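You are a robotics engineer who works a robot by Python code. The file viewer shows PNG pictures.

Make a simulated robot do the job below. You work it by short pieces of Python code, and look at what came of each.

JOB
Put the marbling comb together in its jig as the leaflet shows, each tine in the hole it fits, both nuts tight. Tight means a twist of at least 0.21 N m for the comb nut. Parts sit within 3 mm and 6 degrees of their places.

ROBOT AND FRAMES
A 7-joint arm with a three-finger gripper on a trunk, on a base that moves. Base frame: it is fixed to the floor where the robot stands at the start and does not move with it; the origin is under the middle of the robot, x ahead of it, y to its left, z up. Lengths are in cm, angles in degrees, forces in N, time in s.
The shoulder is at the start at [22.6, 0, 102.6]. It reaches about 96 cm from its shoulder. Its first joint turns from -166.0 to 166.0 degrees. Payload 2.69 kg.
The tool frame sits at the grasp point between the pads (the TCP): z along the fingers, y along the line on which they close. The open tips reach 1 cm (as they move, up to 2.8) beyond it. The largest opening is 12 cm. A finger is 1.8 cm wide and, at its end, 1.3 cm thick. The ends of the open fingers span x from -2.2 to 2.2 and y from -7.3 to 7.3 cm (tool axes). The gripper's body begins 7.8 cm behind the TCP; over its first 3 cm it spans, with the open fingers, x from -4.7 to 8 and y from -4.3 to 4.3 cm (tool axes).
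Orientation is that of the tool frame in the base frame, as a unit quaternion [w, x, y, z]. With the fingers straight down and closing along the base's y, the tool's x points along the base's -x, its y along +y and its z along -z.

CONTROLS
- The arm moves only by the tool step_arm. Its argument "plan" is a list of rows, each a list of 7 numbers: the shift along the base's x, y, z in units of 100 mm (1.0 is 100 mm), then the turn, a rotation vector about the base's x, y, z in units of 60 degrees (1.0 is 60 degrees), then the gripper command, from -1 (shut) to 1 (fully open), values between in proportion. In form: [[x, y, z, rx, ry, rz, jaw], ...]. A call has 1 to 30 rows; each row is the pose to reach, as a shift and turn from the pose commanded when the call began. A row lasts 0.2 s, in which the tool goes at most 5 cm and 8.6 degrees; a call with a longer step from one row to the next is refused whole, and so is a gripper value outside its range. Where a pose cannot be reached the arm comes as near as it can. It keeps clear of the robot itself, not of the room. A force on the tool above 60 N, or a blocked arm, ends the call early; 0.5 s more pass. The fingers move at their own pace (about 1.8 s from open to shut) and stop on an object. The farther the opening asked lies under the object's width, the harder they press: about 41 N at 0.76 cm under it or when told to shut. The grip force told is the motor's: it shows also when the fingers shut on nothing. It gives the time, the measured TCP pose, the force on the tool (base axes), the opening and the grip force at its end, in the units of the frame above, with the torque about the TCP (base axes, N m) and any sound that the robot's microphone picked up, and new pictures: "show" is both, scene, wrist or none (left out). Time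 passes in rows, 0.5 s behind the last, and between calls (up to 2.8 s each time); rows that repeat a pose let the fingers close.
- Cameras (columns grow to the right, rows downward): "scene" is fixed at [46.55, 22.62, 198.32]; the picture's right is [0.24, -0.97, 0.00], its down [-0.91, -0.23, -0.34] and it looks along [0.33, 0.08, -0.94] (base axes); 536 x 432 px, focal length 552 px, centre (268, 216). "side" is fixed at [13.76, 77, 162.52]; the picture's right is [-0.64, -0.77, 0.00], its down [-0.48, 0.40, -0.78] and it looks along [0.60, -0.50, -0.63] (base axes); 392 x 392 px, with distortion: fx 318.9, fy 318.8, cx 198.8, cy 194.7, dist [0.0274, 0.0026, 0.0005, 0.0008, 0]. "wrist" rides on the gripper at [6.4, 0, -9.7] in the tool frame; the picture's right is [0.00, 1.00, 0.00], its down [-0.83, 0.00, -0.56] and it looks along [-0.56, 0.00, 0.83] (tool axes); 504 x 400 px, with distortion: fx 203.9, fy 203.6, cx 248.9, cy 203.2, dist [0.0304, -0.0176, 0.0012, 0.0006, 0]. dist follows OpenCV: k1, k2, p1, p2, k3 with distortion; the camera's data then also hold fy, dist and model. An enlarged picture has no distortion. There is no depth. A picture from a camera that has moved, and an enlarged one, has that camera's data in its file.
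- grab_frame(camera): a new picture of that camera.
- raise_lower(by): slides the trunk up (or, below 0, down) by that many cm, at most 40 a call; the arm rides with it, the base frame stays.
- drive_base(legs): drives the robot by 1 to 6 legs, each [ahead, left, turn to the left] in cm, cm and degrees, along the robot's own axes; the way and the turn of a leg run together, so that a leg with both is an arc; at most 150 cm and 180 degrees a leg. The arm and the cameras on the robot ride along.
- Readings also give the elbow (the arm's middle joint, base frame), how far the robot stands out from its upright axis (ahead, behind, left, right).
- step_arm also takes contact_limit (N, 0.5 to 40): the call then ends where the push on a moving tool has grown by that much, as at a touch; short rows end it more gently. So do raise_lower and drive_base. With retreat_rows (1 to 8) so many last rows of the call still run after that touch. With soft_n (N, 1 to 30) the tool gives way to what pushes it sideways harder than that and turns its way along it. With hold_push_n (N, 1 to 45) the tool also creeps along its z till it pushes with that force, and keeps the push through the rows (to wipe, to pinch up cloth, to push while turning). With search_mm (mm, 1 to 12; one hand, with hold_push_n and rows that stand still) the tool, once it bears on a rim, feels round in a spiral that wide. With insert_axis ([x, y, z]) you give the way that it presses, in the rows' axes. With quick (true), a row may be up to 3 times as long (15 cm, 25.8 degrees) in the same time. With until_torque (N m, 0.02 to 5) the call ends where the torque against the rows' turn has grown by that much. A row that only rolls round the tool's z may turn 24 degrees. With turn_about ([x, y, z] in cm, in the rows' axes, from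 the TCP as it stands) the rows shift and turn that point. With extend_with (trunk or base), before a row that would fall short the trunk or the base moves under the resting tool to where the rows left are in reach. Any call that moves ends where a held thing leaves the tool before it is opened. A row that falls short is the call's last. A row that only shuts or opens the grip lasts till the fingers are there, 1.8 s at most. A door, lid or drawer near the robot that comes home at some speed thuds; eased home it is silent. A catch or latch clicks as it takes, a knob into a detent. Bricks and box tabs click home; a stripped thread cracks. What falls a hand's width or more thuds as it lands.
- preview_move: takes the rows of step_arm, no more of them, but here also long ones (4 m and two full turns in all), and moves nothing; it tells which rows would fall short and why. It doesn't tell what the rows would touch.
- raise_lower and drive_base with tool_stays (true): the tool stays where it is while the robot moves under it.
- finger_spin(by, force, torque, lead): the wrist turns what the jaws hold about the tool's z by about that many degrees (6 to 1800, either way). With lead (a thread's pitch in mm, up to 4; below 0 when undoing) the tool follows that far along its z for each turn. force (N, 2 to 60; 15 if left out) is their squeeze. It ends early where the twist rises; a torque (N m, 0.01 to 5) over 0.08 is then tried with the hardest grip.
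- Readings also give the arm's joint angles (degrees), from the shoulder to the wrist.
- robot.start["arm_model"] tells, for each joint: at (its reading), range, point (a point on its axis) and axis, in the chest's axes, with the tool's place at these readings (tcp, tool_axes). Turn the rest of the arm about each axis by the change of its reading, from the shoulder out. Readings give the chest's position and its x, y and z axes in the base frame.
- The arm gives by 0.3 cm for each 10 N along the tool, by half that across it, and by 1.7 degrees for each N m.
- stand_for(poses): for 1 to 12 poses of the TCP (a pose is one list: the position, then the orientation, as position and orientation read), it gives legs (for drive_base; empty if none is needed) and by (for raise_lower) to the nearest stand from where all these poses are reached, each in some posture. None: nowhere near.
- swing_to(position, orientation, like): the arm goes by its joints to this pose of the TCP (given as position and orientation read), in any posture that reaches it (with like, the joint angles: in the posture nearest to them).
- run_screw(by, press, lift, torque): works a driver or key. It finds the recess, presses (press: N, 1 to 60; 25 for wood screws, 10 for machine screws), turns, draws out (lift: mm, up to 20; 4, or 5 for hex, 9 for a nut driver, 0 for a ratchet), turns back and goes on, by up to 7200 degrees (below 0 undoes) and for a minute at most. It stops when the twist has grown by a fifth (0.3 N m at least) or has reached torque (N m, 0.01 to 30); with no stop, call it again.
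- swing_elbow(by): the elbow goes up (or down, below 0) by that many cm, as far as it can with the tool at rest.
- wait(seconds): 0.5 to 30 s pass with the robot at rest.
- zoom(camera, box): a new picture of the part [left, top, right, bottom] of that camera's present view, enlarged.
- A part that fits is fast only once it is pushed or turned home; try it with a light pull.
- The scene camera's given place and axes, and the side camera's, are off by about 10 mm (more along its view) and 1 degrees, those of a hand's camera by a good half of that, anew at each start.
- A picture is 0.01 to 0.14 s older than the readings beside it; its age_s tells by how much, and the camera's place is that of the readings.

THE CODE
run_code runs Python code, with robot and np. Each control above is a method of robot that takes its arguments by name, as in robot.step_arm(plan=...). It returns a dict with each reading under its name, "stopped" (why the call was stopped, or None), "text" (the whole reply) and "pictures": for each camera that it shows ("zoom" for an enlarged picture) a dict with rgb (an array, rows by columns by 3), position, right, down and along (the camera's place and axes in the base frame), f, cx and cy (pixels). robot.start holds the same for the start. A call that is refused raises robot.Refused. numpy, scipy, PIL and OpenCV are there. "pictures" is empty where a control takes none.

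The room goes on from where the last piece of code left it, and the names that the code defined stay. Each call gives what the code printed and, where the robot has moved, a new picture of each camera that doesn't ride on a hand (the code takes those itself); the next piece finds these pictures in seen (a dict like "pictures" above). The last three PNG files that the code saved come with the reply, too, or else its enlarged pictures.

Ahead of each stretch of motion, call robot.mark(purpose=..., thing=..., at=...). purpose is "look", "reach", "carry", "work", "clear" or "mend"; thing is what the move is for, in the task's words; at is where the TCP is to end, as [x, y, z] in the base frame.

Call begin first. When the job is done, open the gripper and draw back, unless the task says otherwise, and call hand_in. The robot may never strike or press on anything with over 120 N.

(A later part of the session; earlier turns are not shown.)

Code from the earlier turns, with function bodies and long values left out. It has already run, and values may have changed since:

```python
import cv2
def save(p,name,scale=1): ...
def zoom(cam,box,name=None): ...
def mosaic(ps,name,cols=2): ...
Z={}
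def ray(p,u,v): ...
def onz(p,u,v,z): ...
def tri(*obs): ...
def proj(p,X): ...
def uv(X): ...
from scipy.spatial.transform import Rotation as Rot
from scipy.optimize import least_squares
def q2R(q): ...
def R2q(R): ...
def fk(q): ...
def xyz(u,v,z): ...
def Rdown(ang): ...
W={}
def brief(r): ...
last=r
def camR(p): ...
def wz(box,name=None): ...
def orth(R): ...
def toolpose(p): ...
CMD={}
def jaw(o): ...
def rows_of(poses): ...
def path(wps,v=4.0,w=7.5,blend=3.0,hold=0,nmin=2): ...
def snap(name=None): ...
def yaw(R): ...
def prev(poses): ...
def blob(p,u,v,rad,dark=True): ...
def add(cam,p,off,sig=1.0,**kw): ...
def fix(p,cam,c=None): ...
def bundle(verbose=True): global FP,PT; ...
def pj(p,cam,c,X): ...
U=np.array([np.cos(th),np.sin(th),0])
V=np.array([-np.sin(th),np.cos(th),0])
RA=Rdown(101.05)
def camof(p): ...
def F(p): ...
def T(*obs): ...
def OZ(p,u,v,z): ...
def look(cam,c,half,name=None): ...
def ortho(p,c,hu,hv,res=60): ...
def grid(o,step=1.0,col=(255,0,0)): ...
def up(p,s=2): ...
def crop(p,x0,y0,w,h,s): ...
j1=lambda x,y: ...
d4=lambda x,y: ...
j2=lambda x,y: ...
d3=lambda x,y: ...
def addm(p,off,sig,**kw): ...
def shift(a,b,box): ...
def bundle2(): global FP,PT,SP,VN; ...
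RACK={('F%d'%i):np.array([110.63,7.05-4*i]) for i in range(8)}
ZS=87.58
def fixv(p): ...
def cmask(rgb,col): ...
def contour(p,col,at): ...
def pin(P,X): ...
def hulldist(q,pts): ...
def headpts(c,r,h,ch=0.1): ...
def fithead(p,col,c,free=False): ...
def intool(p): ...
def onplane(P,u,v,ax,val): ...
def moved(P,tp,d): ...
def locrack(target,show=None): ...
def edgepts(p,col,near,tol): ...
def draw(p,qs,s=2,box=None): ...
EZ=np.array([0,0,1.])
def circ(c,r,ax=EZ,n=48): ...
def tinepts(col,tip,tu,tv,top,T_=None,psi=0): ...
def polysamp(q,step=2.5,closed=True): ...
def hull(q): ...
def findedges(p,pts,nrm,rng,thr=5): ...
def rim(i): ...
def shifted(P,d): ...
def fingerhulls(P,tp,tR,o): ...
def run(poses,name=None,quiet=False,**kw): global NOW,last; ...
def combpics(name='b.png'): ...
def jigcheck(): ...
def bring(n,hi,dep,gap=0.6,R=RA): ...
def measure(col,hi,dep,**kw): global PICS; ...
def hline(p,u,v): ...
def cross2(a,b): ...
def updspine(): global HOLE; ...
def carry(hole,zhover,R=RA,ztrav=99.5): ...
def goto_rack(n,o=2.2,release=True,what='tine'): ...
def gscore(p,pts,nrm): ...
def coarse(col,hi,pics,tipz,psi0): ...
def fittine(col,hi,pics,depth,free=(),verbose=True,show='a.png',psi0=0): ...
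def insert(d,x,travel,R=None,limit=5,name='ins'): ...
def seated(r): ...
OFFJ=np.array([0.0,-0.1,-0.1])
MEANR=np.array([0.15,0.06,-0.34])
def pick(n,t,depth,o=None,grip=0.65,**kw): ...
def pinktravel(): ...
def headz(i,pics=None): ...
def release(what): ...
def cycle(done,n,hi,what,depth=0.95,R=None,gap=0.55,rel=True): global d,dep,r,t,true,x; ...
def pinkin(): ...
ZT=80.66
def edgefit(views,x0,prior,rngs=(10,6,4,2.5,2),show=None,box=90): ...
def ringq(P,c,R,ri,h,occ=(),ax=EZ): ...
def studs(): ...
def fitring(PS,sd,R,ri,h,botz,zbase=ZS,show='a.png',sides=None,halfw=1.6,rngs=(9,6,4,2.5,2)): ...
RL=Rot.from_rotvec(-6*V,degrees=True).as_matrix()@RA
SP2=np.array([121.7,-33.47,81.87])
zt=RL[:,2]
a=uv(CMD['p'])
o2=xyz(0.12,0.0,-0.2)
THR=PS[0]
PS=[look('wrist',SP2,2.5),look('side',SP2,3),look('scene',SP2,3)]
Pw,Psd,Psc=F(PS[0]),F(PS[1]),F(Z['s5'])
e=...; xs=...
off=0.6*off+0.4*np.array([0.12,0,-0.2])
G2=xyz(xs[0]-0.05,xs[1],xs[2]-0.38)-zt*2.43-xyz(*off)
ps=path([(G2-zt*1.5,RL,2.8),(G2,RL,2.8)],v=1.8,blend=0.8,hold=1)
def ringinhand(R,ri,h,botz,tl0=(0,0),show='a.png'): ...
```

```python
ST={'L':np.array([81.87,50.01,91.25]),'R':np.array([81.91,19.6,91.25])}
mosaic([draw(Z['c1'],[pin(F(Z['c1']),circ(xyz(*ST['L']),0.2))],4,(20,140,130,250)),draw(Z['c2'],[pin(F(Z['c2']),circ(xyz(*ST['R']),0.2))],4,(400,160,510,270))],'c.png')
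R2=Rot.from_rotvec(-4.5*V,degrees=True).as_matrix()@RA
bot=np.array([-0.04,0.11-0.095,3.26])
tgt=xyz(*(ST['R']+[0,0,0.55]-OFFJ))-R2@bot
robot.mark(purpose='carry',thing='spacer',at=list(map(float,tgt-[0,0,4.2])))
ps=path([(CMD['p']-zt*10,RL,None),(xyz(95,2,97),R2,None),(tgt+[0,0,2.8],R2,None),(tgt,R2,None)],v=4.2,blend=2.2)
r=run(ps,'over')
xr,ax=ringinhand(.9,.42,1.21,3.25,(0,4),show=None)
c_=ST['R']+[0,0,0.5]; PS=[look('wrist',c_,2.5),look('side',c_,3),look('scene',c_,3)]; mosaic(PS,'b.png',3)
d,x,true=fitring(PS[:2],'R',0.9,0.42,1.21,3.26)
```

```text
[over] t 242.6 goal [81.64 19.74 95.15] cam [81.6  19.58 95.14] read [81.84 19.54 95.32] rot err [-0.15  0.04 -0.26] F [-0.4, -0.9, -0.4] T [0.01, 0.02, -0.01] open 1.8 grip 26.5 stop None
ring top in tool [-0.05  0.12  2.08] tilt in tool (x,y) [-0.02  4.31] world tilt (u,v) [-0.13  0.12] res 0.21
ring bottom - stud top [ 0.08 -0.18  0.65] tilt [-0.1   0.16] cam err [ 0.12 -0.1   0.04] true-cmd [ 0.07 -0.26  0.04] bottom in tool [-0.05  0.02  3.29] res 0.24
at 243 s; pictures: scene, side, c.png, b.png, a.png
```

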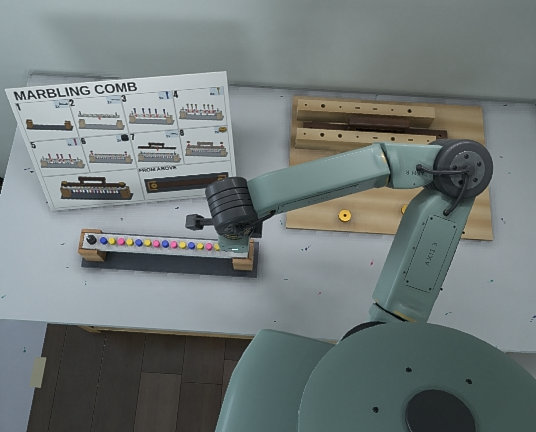

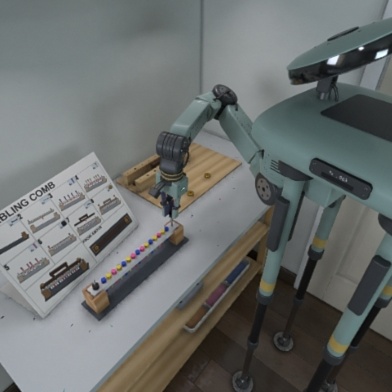

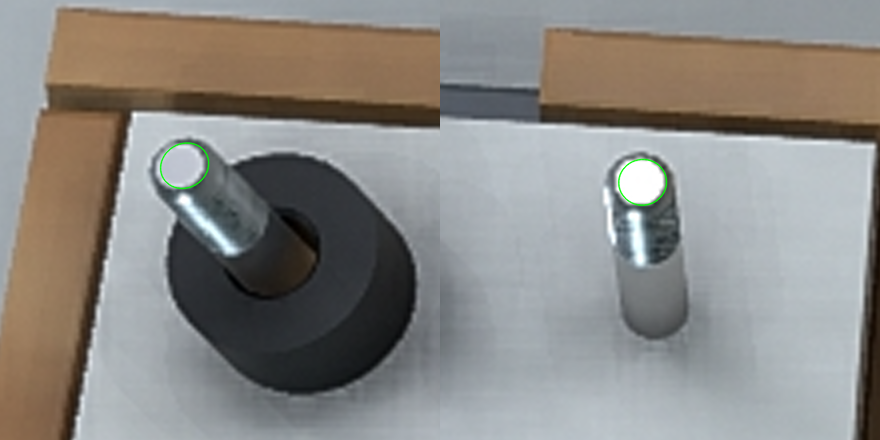

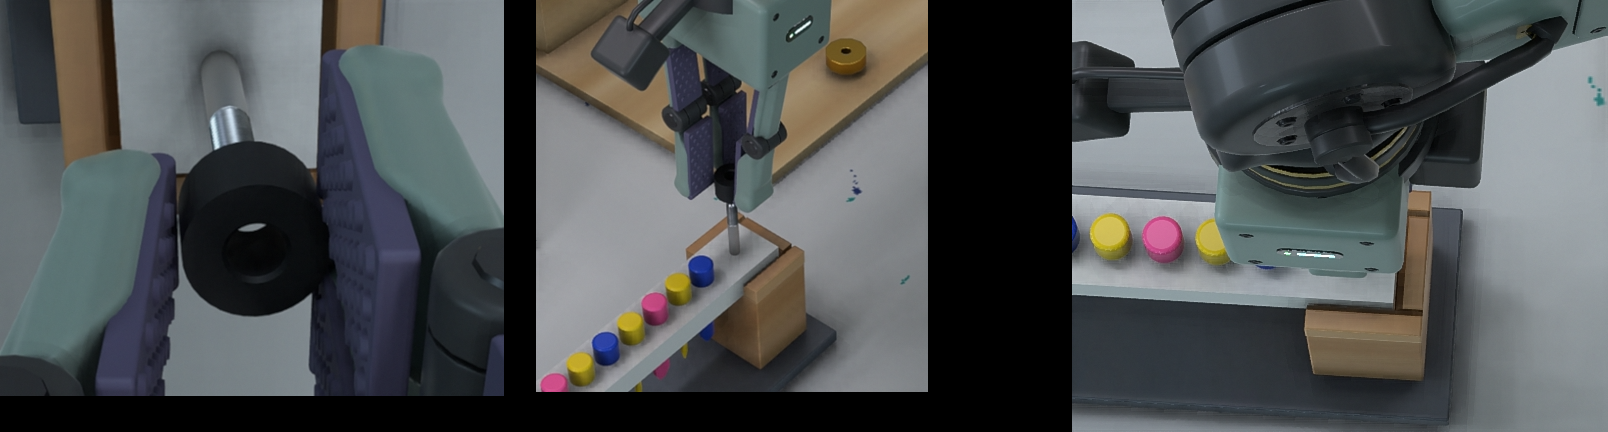

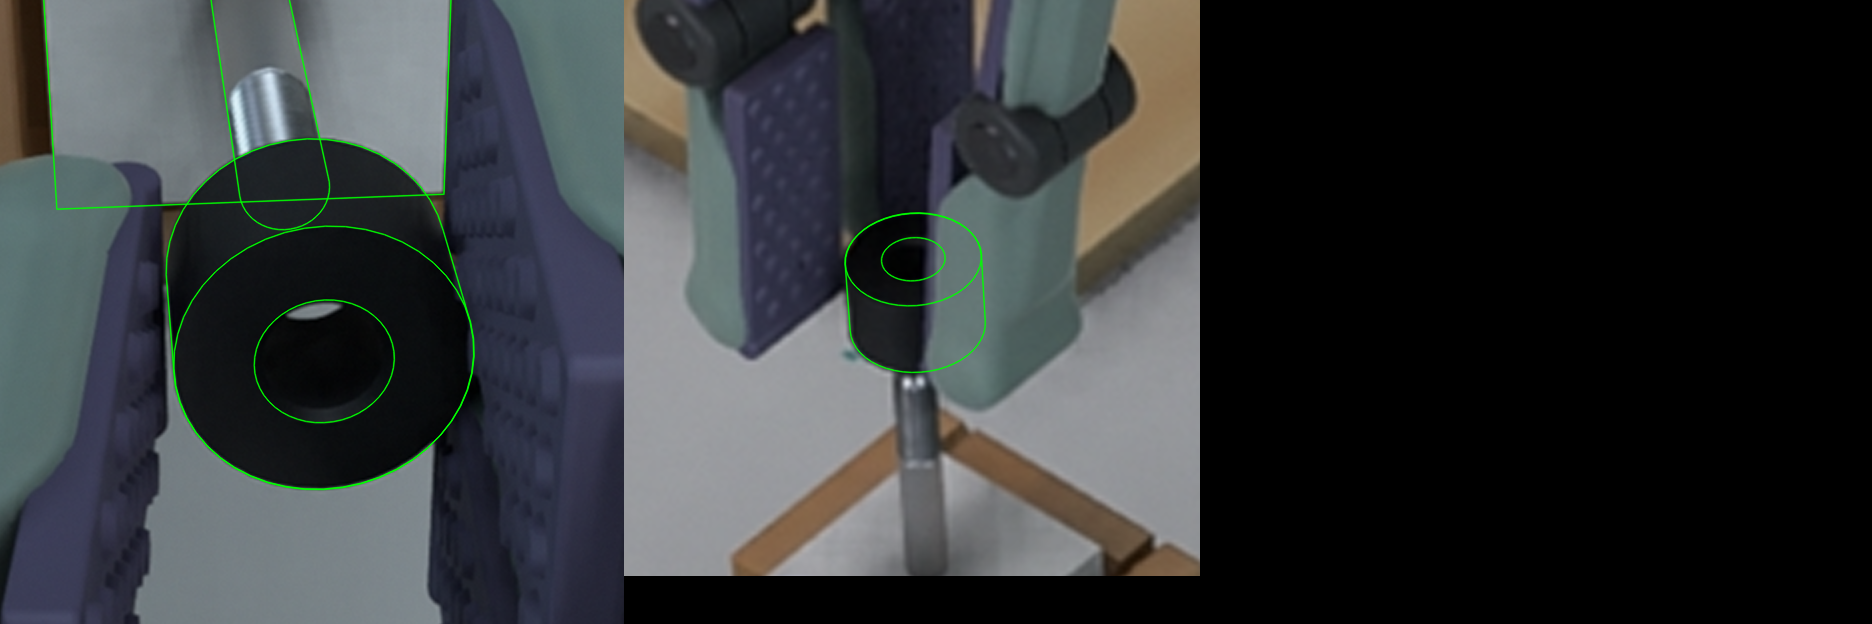

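```python
def insert2(d,travel,limit=8,name='ins'):
    a=uv(CMD['p']); R=CMD['R']; an_=(true-a-OFFJ); tot=d[2]+travel-0.5*an_[2]
    zs=[min(0.2,d[2]*0.3),d[2]*0.7]
    while zs[-1]<tot-0.55: zs.append(zs[-1]+0.5)
    zs.append(tot)
    return run([(xyz(*(a[:2]-d[:2]+an_[:2]*(0.25+0.3*z/5)),a[2]-z),R,CMD['o']) for z in zs],name,contact_limit=limit)
r=insert2(d,91.25-ZS)
gap=uv(NOW[0])[2]-3.28-ZS; print('gap',gap)
c_=ST['R']+[0,0,-2.8]; PS=[look('wrist',c_,2.5),look('side',c_,3)]; mosaic(PS,'b.png',2)
```

```text
[ins] t 245.1 goal [81.6  19.84 90.89] cam [81.56 19.8  90.95] read [81.77 19.58 91.01] rot err [-0.13  0.07 -0.19] F [0.0, 0.9, -0.8] T [0.02, 0.02, -0.02] open 1.8 grip 26.4 stop None
gap 0.09155957427689998
at 245 s; pictures: scene, side, b.png
```

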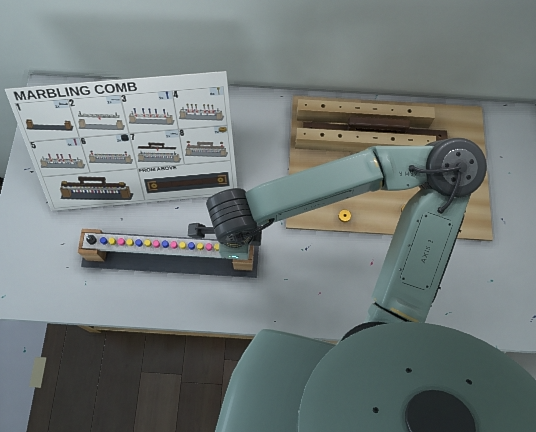

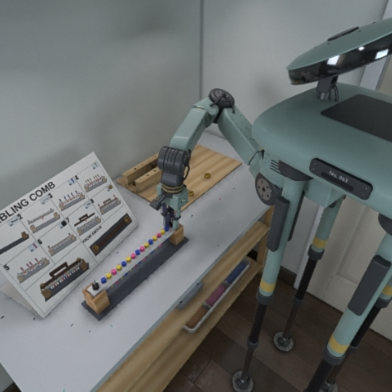

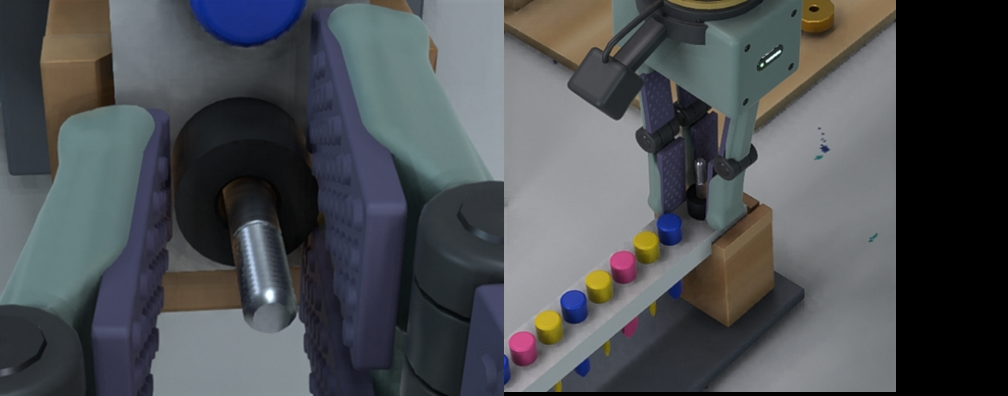

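```python
robot.mark(purpose='clear',thing='spacer',at=list(map(float,CMD['p']+[0,0,6])))
r=run([(CMD['p'],R2,2.8)],'rel')
HB=np.array([114.17,-9.76,86.7])
robot.mark(purpose='reach',thing='clamp bar with handle',at=list(map(float,xyz(HB[0],HB[1],88.5))))
a=uv(CMD['p']); h=HB[:2]-MEANR[:2]
r=run(path([(xyz(a[0],a[1],96.8),R2,2.8),(xyz(*h,95.5),RA,3.2),(xyz(*h,91.6),RA,3.2)],v=4.2,blend=2.2),'hov')
combpics('c.png')
PB=[wz([180,60,320,171]),wz([180,150,320,261]),wz([208,210,292,277]),look('scene',(114.2,-24,82),3),look('scene',(114.2,4,82),3),look('side',(114.2,-6,85),8)]; mosaic(PB,'b.png',3)
```

```text
[rel] t 245.9 goal [81.6  19.84 90.89] cam [81.57 19.8  90.96] read [81.77 19.58 91.01] rot err [-0.12  0.07 -0.2 ] F [-0.3, -0.1, 0.2] T [0.02, -0.03, 0.01] open 2.8 grip 0.1 stop None
    ['mean force: [-0.02, -0.19, -0.04]']
[hov] t 249.4 goal [114.02  -9.82  91.6 ] cam [114.07 -10.1   91.64] read [114.36 -10.14  91.63] rot err [-0.22  0.05  0.07] F [-0.2, -0.5, -1.1] T [-0.01, 0.01, -0.04] open 3.22 grip 0.0 stop None
at 249 s; pictures: scene, side, c.png, b.png
```

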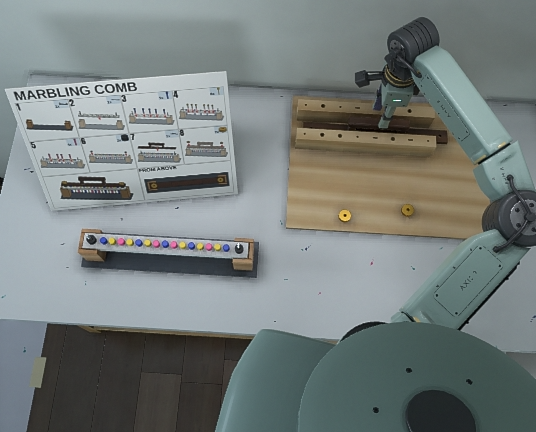

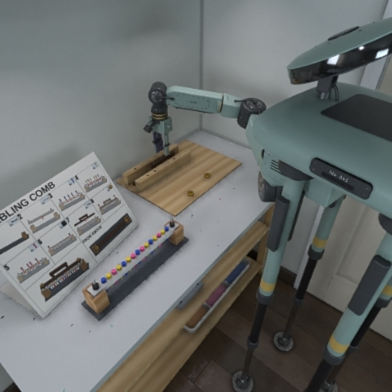

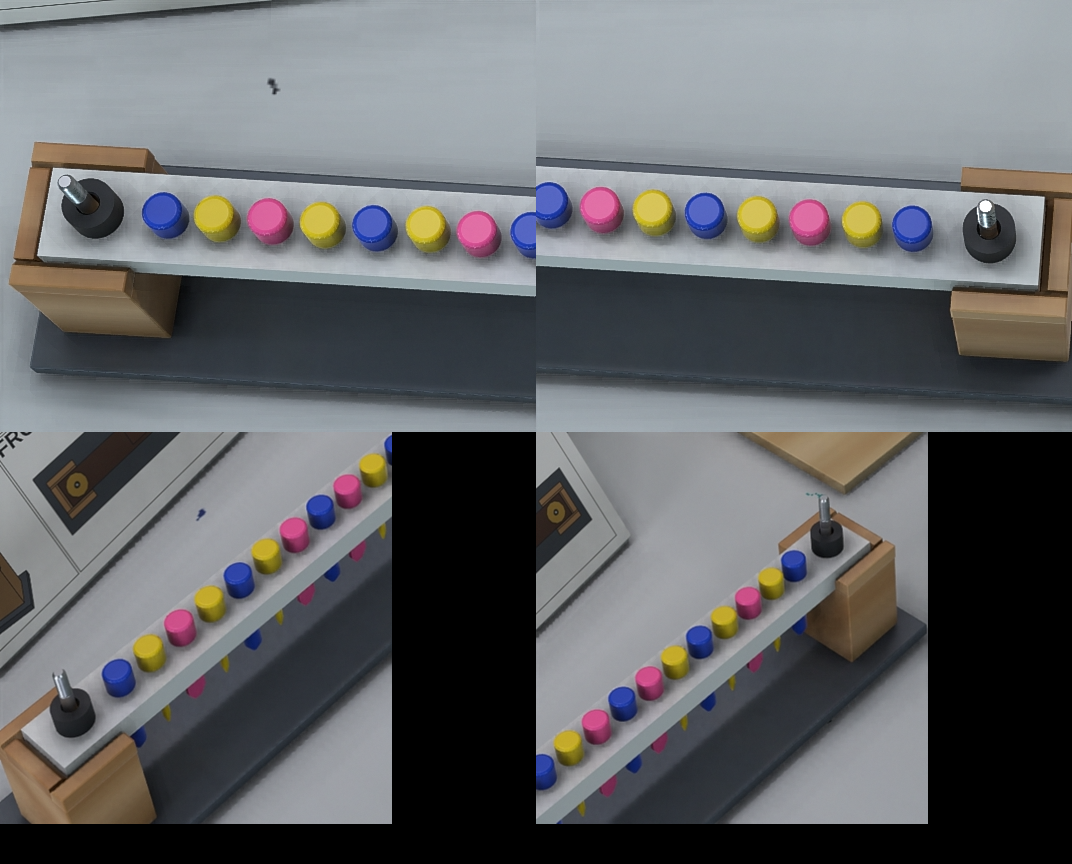

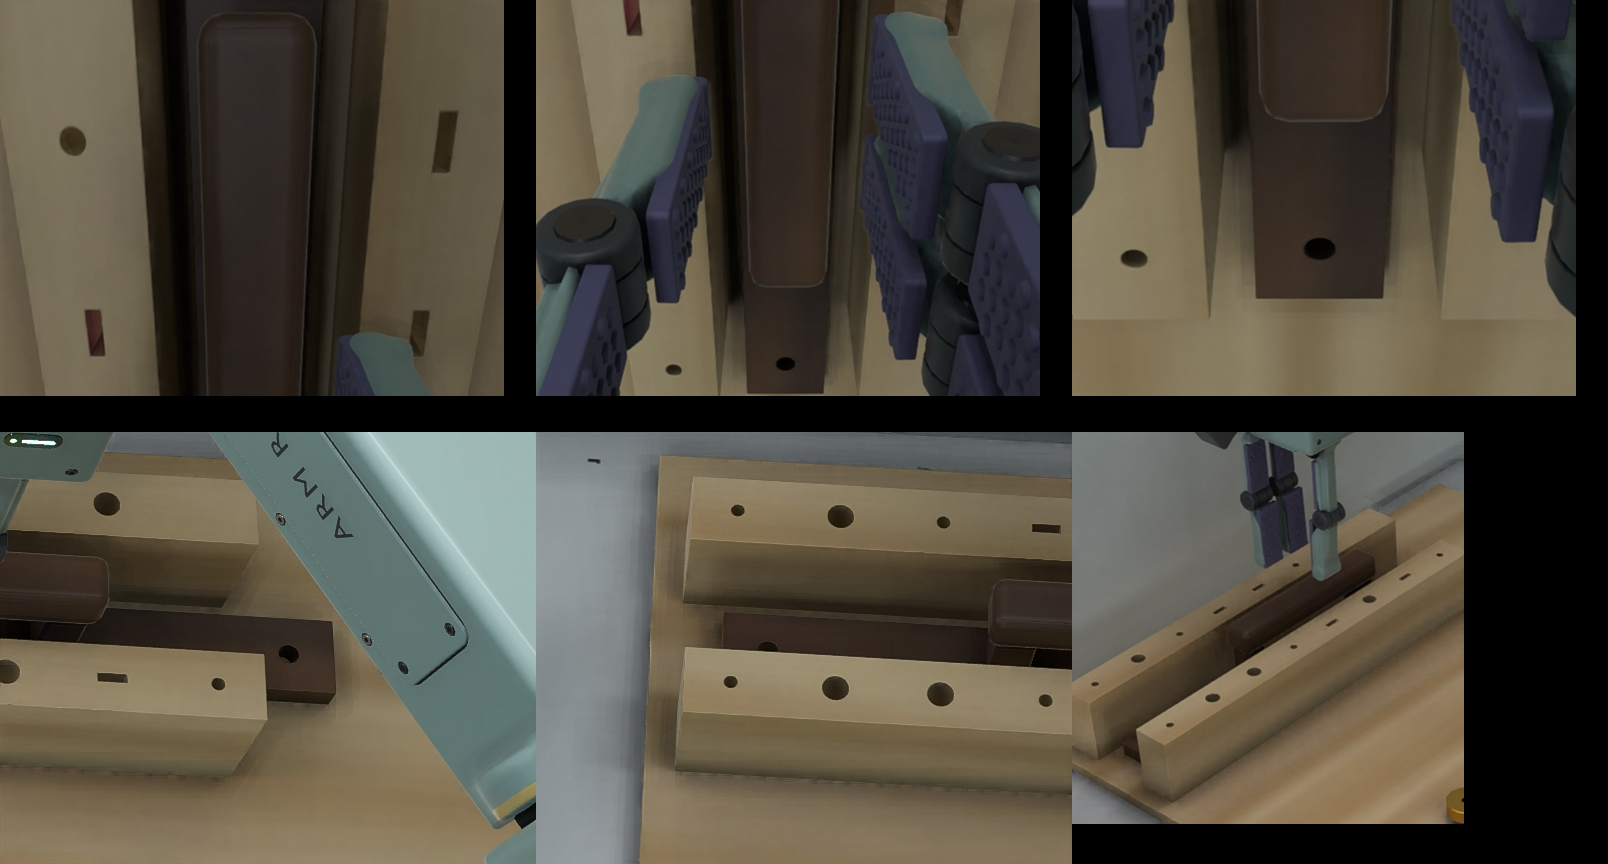

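```python
ob=[(PB[0],72.5,141,'F3'),(PB[0],95,332.5,'F4'),(PB[0],445,141.5,'B3'),(PB[0],420,333,'B4'),(PB[2],62,258.5,'F7'),(PB[1],673.7-536,369.7,'F7')]
tp=NOW[0]
def res(dd): return np.r_[np.ravel([(pin(moved(F(p),tp,dd),xyz(*RACK[n],85.4))-[u-.5,v-.5])/1.5 for p,u,v,n in ob]),dd[:3]/.25,dd[3:]/.12]
s=least_squares(res,np.zeros(6)); dd=s.x; print(dd,np.abs(s.fun).mean()); true=uv(tp)+dd[:3]; print('true',true,'off',true-uv(CMD['p']))
def OW(p,u,v,z): return uv(onz(moved(F(p),tp,dd),u-.5,v-.5,z))
print('holeR',OW(PB[2],247.5,248.5,81.68),OZ(PB[3],288.5,654-432,81.68),'holeL top edge',OZ(PB[4],767.5-536,642.5-432,81.68))
print('bar end',OW(PB[2],184,298,81.68),OW(PB[2],311,298,81.68))
for z in (86.2,86.4,86.6): print(z,'handle sides',OW(PB[0],199,60,z),OW(PB[0],316.5,60,z),OW(PB[2],186,60,z),OW(PB[2],318,60,z),'ends',OW(PB[0],258,13,z),OW(PB[2],252,121,z))
print('rack edges',OW(PB[0],150,200,85.4),OW(PB[0],368,200,85.4))
```

```text
[ 0.22  0.04 -0.26  0.01 -0.01  0.01] 0.26732120125732217
true [114.29 -10.05  91.38] off [ 0.27 -0.23 -0.22]
holeR [114.3  -24.71  81.68] [114.18 -24.95  81.68] holeL top edge [114.52   5.44  81.68]
bar end [112.74 -26.46  81.68] [115.87 -26.46  81.68]
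86.2 handle sides [113.28  -3.56  86.2 ] [115.41  -3.55  86.2 ] [113.23 -15.39  86.2 ] [115.41 -15.38  86.2 ] ends [114.34  -2.85  86.2 ] [114.33 -16.71  86.2 ]
86.4 handle sides [113.29  -3.55  86.4 ] [115.4   -3.54  86.4 ] [113.25 -15.23  86.4 ] [115.39 -15.22  86.4 ] ends [114.34  -2.85  86.4 ] [114.32 -16.53  86.4 ]
86.6 handle sides [113.3   -3.54  86.6 ] [115.38  -3.53  86.6 ] [113.26 -15.07  86.6 ] [115.37 -15.07  86.6 ] ends [114.34  -2.85  86.6 ] [114.32 -16.36  86.6 ]
rack edges [112.13  -6.09  85.4 ] [116.7   -6.08  85.4 ]
at 249 s; pictures: none, as the robot has not moved
```

```python
off=np.array([0.22,-0.1,-0.27]); tg=np.array([114.32,-9.75,88.46])-off
ps=path([(xyz(*tg[:2],tg[2]+1.5),RA,3.2),(xyz(*tg),RA,3.2)],v=1.8,blend=0.8,hold=1)
r=run(ps+[(ps[-1][0],RA,1.1)],'grip',contact_limit=10)
PB2=[wz([180,60,320,171]),wz([180,150,320,261]),look('side',(114.2,-9,86),3)]; mosaic(PB2,'b.png',3)
```

```text
[grip] t 251.9 goal [114.1   -9.65  88.73] cam [114.16  -9.85  88.87] read [114.46  -9.91  88.79] rot err [-0.3   0.07  0.09] F [-0.1, -0.2, -0.6] T [-0.04, 0.01, -0.02] open 2.2 grip 40.7 stop None
    ['mean force: [0.27, -0.04, 0.19]']
at 252 s; pictures: scene, side, b.png
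```

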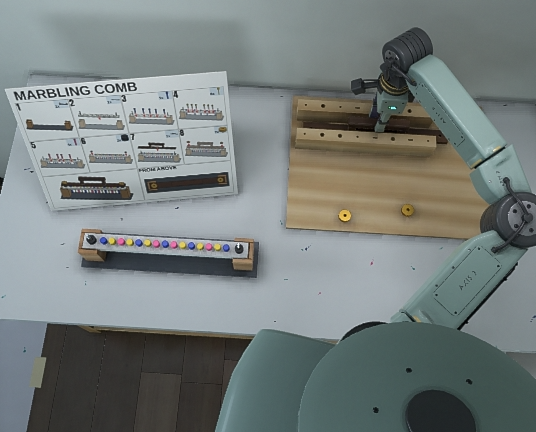

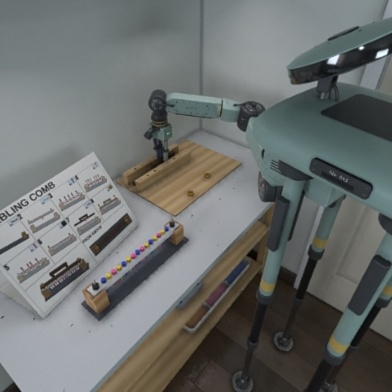

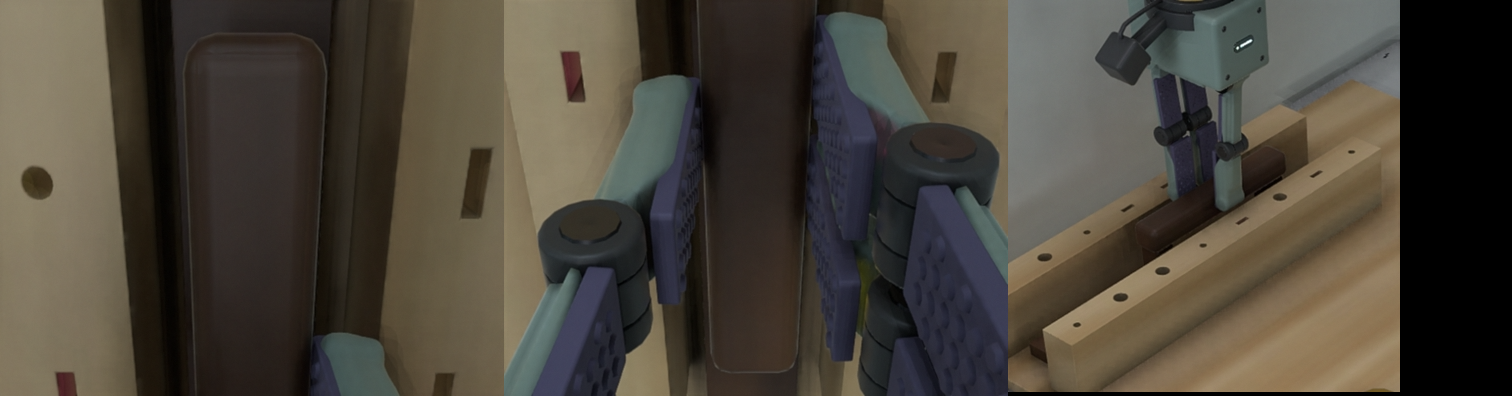

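```python
cen=(ST['L']+ST['R'])/2
robot.mark(purpose='carry',thing='clamp bar with handle',at=list(map(float,xyz(cen[0],cen[1],96.7))))
a=uv(CMD['p']); h=cen[:2]-OFFJ[:2]-[0,0.03]
ps=path([(xyz(a[0],a[1],97.5),RA,None),(xyz(95,0,102),RA,None),(xyz(82.5,18,102.3),RA,None),(xyz(*h,102.3),RA,None),(xyz(*h,99.95),RA,None)],v=3.6,blend=2.0)
print(len(ps)); prev(ps)
r=run(ps,'over'); print(last['joint angles'])
def barpics(z):
    global PB
    PB=[look('scene',(*ST['L'][:2],z),3),look('scene',(*ST['R'][:2],z),3),look('side',(*ST['L'][:2],z),3),look('side',(*ST['R'][:2],z),3)]; mosaic(PB,'b.png',2)
barpics(92)
```

```text
22
every row is in reach
[over] t 256.7 goal [81.89 34.87 99.95] cam [ 81.95  34.53 100.02] read [82.1  34.52 99.97] rot err [-0.23  0.01  0.06] F [-0.5, -0.2, -1.2] T [0.01, 0.02, 0.01] open 2.2 grip 40.7 stop None
[-12.2, 112.4, -75.4, 104.0, -64.4, 97.9, 19.6]
at 257 s; pictures: scene, side, b.png
```

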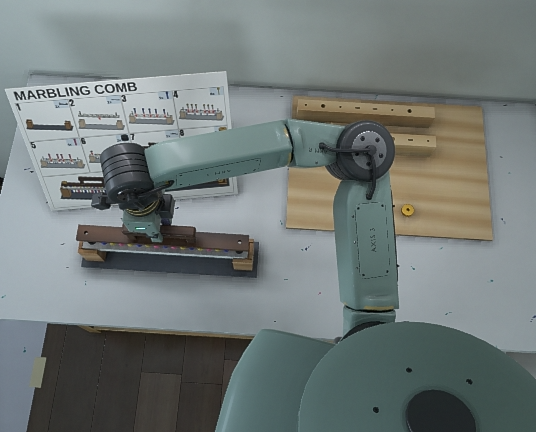

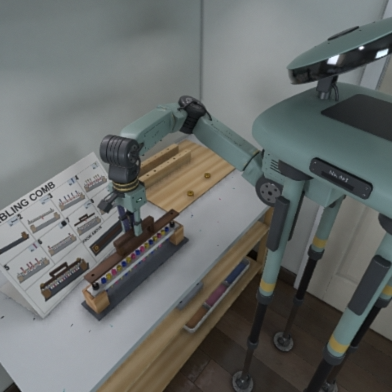

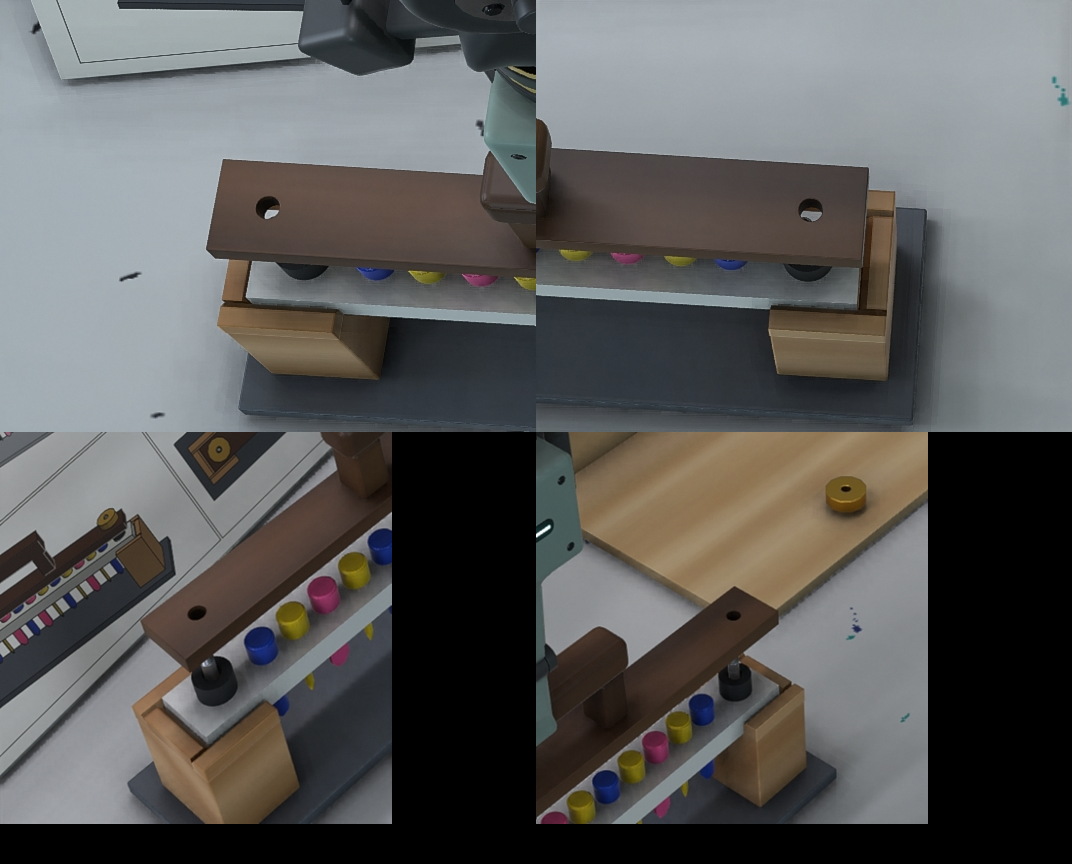

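```python
def fitstud(sd):
    ps_=(Z['c1'],Z['c3']) if sd=='L' else (Z['c2'],Z['c4']); S_=ST[sd]
    def mk(P,k):
        def fn(x):
            q=pin(P,np.vstack([circ(xyz(x[0],x[1],x[2]),0.19),circ(xyz(x[0],x[1],x[2]-0.12),0.3),circ(xyz(x[0],x[1],88.9),0.3)])); b=pin(P,xyz(x[0],x[1],89.3)); tq=pin(P,xyz(*x[:3]))
            out=[(q,lambda a:(a-b)@(tq-b)>0)]
            if k==0: out.append((pin(P,circ(xyz(*x[:3]),0.19)),None))
            return out
        return fn
    x,e=edgefit([(p,mk(F(p),k),.5) for k,p in enumerate(ps_)],S_,lambda x:(x-S_)/[.2,.2,.05],rngs=(6,4,4)); return x
def fitbar():
    out={}
    for sd,pp in (('L',(PB[0],PB[2])),('R',(PB[1],PB[3]))):
        obs=[]
        for p in pp:
            g=cv2.GaussianBlur(p['rgb'].astype(np.float32).mean(2),(0,0),2); q=pin(F(p),xyz(*ST[sd][:2],uv(NOW[0])[2]-7.15)); x0,y0=int(q[0])-22,int(q[1])-22
            w_=g[y0:y0+45,x0:x0+45]; m=np.abs(w_-np.median(w_))>12; yy,xx=np.nonzero(m); obs.append((F(p),x0+xx.mean(),y0+yy.mean()))
        X0=uv(tri(*obs)[0])
        x,e=edgefit([(p,(lambda P:lambda x:[(pin(P,circ(xyz(*x[:3]),x[3])),None)])(F(p)),.5) for p in pp],[*X0,0.38],lambda x:(x[3]-.38)/.1,rngs=(8,6,4,4),show='a.png' if sd=='L' else 'c.png',box=50)
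        out[sd]=x; print(sd,'hole',x,'res',round(e,2),'minus stud',x[:3]-ST[sd])
    return out
for sd in 'LR': x_=fitstud(sd); print(sd,x_,ST[sd]); ST[sd]=x_
BH=fitbar()
print('corners',T((PB[0],223,160),(PB[2],142,622-432)),T((PB[0],207,248),(PB[2],187,661-432)),T((PB[1],868-536,168),(PB[3],735-536,587-432)),T((PB[1],864-536,258),(PB[3],778-536,612-432)),'bottom',T((PB[0],213,256),(PB[2],191,673-432)))
```

```text
L [81.84 50.02 91.29] [81.87 50.01 91.25]
R [81.88 19.63 91.25] [81.91 19.6  91.25]
L hole [81.9  49.75 92.92  0.39] res 0.25 minus stud [ 0.06 -0.27  1.62]
R hole [82.   19.42 93.43  0.33] res 0.75 minus stud [ 0.12 -0.22  2.19]
corners [83.45 51.52 92.83  0.03] [80.38 51.51 92.77  0.05] [83.46 17.57 92.8   0.02] [80.42 17.49 92.68  0.01] bottom [80.33 51.55 92.    0.06]
at 257 s; pictures: a.png, c.png
```

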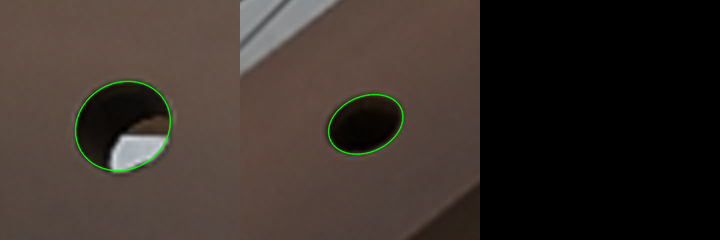

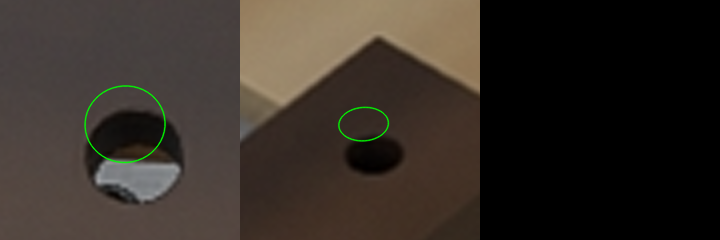

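```python
def fithole(pp,px,show):
    X0=T(*[(p,*q) for p,q in zip(pp,px)])[:3]
    x,e=edgefit([(p,(lambda P:lambda x:[(pin(P,circ(xyz(*x[:3]),x[3])),None)])(F(p)),.5) for p in pp],[*X0,0.39],lambda x:(x[3]-.39)/.02,rngs=(4,4,4),show=show,box=50); return x,e
xl,e=fithole((PB[0],PB[2]),((267.7,208.5),(197.3,613-432)),'a.png'); print(xl,e,xl[:3]-ST['L'])
xr_,e=fithole((PB[1],PB[3]),((810.5-536,210),(733.3-536,615.7-432)),'c.png'); print(xr_,e,xr_[:3]-ST['R'])
```

```text
[81.9  49.75 92.92  0.39] 0.24128513946368474 [ 0.06 -0.27  1.62]
[81.9  19.35 92.88  0.39] 0.30954989019549506 [ 0.02 -0.28  1.63]
at 257 s; pictures: a.png, c.png
```

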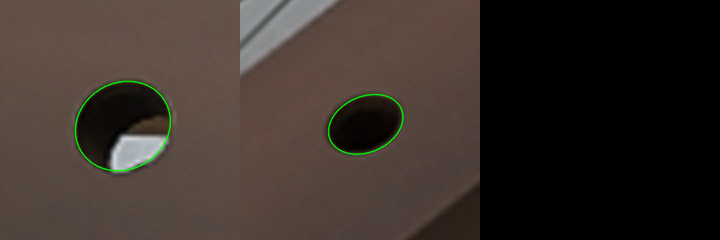

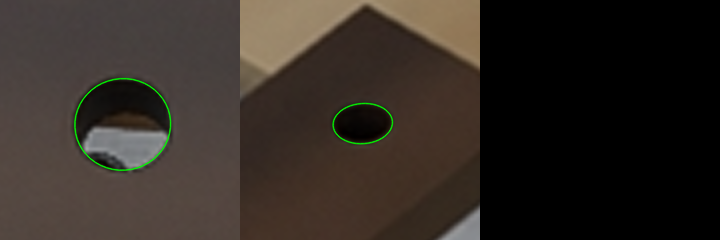

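```python
true=uv(NOW[0]); d=np.array([0.04,-0.275,0.82])
a=uv(CMD['p']); an_=(true-a-OFFJ); RB=Rdown(101.05+0.07); tot=0.82+2.48-0.5*an_[2]+0.12
zs=[0.2,0.5,0.9,1.3,1.8,2.3,2.8,3.1,tot]
r=run([(xyz(*(a[:2]-d[:2]+an_[:2]*(0.2+0.3*z/4)),a[2]-z),RB,CMD['o']) for z in zs],'ins',contact_limit=8)
print('descended',true[2]-uv(NOW[0])[2]); barpics(89.5)
```

```text
[ins] t 258.7 goal [81.88 35.04 96.61] cam [81.84 34.99 96.95] read [81.98 34.9  96.84] rot err [-0.23  0.01  0.11] F [-0.4, 2.1, 6.7] T [-0.19, -0.09, -0.06] open 2.2 grip 40.6 stop None
descended 3.0702399706210457
at 259 s; pictures: scene, side, b.png
```

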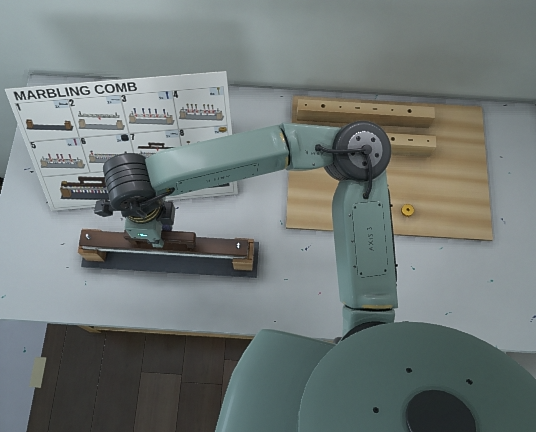

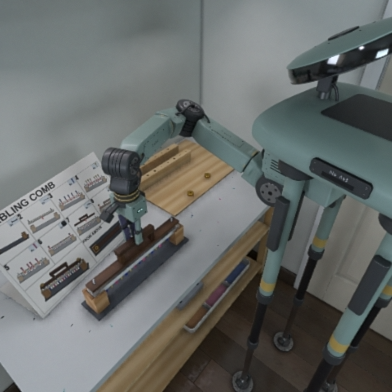

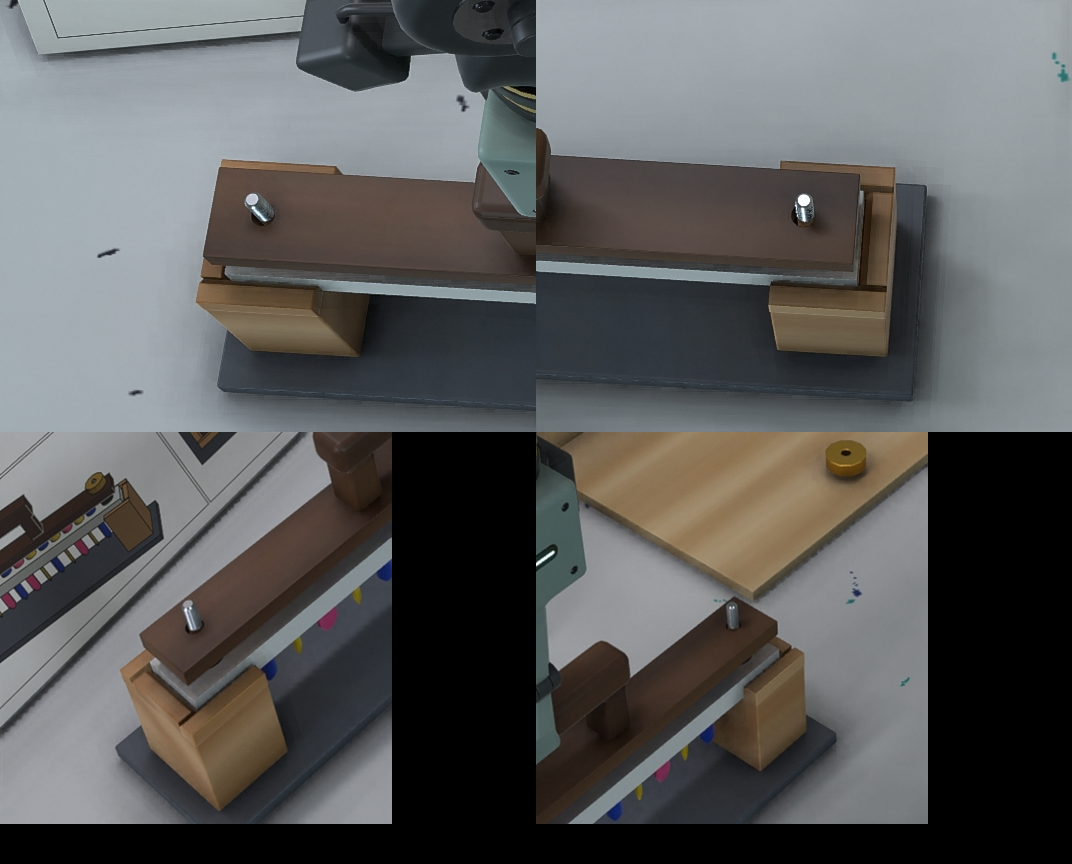

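```python
print('bar corners',T((PB[0],219.5,168),(PB[2],140,635-432)),T((PB[0],204,256),(PB[2],184,674-432)),T((PB[1],859-536,173.5),(PB[3],734-536,597-432)),T((PB[1],855-536,262.5),(PB[3],777-536,622-432)))
robot.mark(purpose='clear',thing='clamp bar with handle',at=list(map(float,CMD['p']+[0,0,4])))
r=run([(CMD['p'],CMD['R'],3.8)],'rel')
N1=np.array([92.8,-2.84,81.99]); N2=np.array([95.04,-16.9,81.98]); OFFT=np.array([0.1,-0.05,-0.1])
robot.mark(purpose='reach',thing='comb nut',at=list(map(float,xyz(N1[0],N1[1],83.8))))
a=uv(CMD['p']); h=N1[:2]-OFFT[:2]
r=run(path([(xyz(a[0],a[1],101),RA,3.8),(xyz(88.5,18,99),RA,3.9),(xyz(*h,91),RA,3.9),(xyz(*h,86.7),RA,3.9)],v=4.2,blend=2.2),'hov')
combpics('c.png')
PS=[look('wrist',N1,2.5),look('side',N1,3),look('scene',N1,3)]; mosaic(PS,'b.png',3)
```

```text
bar corners [83.33 51.86 89.76  0.  ] [80.23 51.86 89.72  0.  ] [83.39 17.93 89.7   0.01] [80.3  17.85 89.62  0.  ]
[rel] t 259.9 goal [81.88 35.04 96.61] cam [81.84 34.96 96.95] read [81.99 34.88 96.85] rot err [-0.24  0.06  0.11] F [0.7, 0.3, -0.4] T [0.0, 0.0, 0.0] open 3.86 grip 0.0 stop None
    ['mean force: [0.11, 0.03, -0.07]']
[hov] t 263.2 goal [92.7  -2.79 86.7 ] cam [92.66 -2.84 86.78] read [92.76 -2.98 86.82] rot err [-0.25  0.15  0.07] F [0.2, 0.2, -0.1] T [0.0, 0.01, -0.01] open 3.86 grip 0.0 stop None
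at 263 s; pictures: scene, side, c.png, b.png
```

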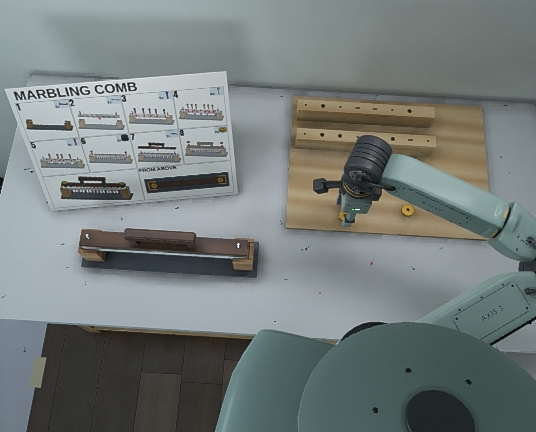

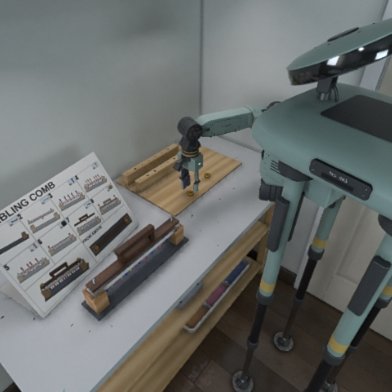

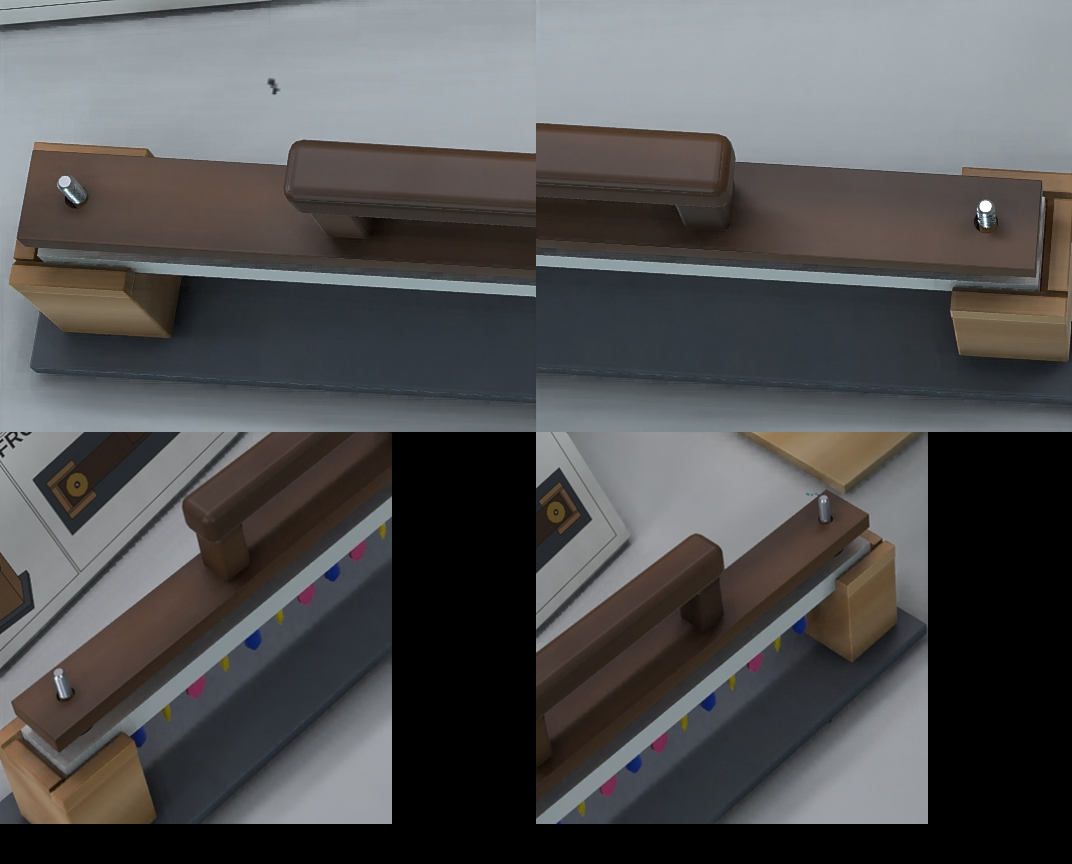

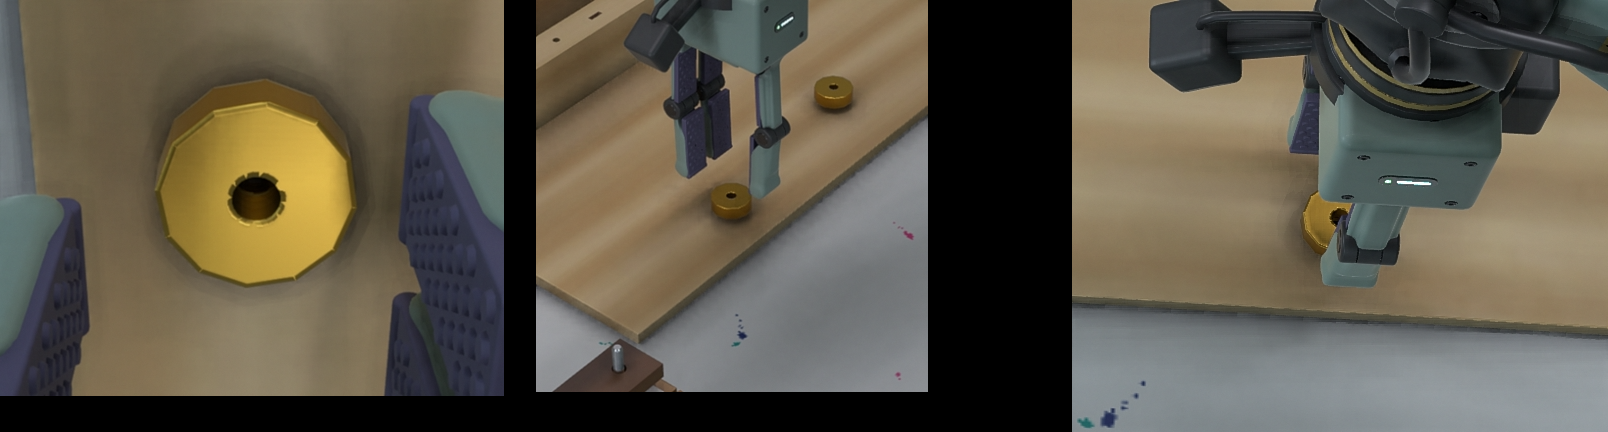

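```python
def gon(c,R,ph,ax=EZ):
    e1=np.cross(V,ax); e1/=np.linalg.norm(e1); e2=np.cross(ax,e1); a=np.radians(ph+30*np.arange(12)); return c+R*(np.cos(a)[:,None]*e1+np.sin(a)[:,None]*e2)
def nutq(P,c,ph,R=1.4,h=1.2,occ=(),ax=EZ):
    vis=(lambda a: np.all([hulldist(o,a)>2.5 for o in occ],0)) if len(occ) else None
    return [(pin(P,np.vstack([gon(c,R-0.05,ph,ax),gon(c-ax*0.05,R,ph,ax),gon(c-ax*(h-0.05),R,ph,ax),gon(c-ax*h,R-0.05,ph,ax)])),vis)]
def fitnut(PS,N,ph0,zs_,free=True):
    Pw,Psd,Psc=F(PS[0]),F(PS[1]),F(zs_)
    x0=np.array([*N,ph0,1.4,1.2,0.08,0.05,-0.15])
    x,e=edgefit([(PS[0],lambda x:nutq(shifted(Pw,x[6:9]),xyz(*x[:3]),*x[3:6]),1),(PS[1],lambda x:nutq(Psd,xyz(*x[:3]),*x[3:6]),.5),(zs_,lambda x:nutq(Psc,xyz(*x[:3]),*x[3:6]),.5)],x0,lambda x:np.r_[(x[6:9]-x0[6:9])/.15,(x[2]-x[5]-ZT)/0.03],rngs=(14,10,6,4,2.5,2),show='a.png',box=110)
    off=uv(NOW[0])+x[6:9]-uv(CMD['p']); print(x,e,'off',off); return x,off
xn,off=fitnut(PS,N1-[0,0,0.1],-5,Z['s3'])
```

```text
[92.85 -2.9  81.92 -4.91  1.33  1.25 -0.03 -0.   -0.04] 0.5877056629185972 off [-0.07 -0.06  0.04]
at 263 s; pictures: a.png
```

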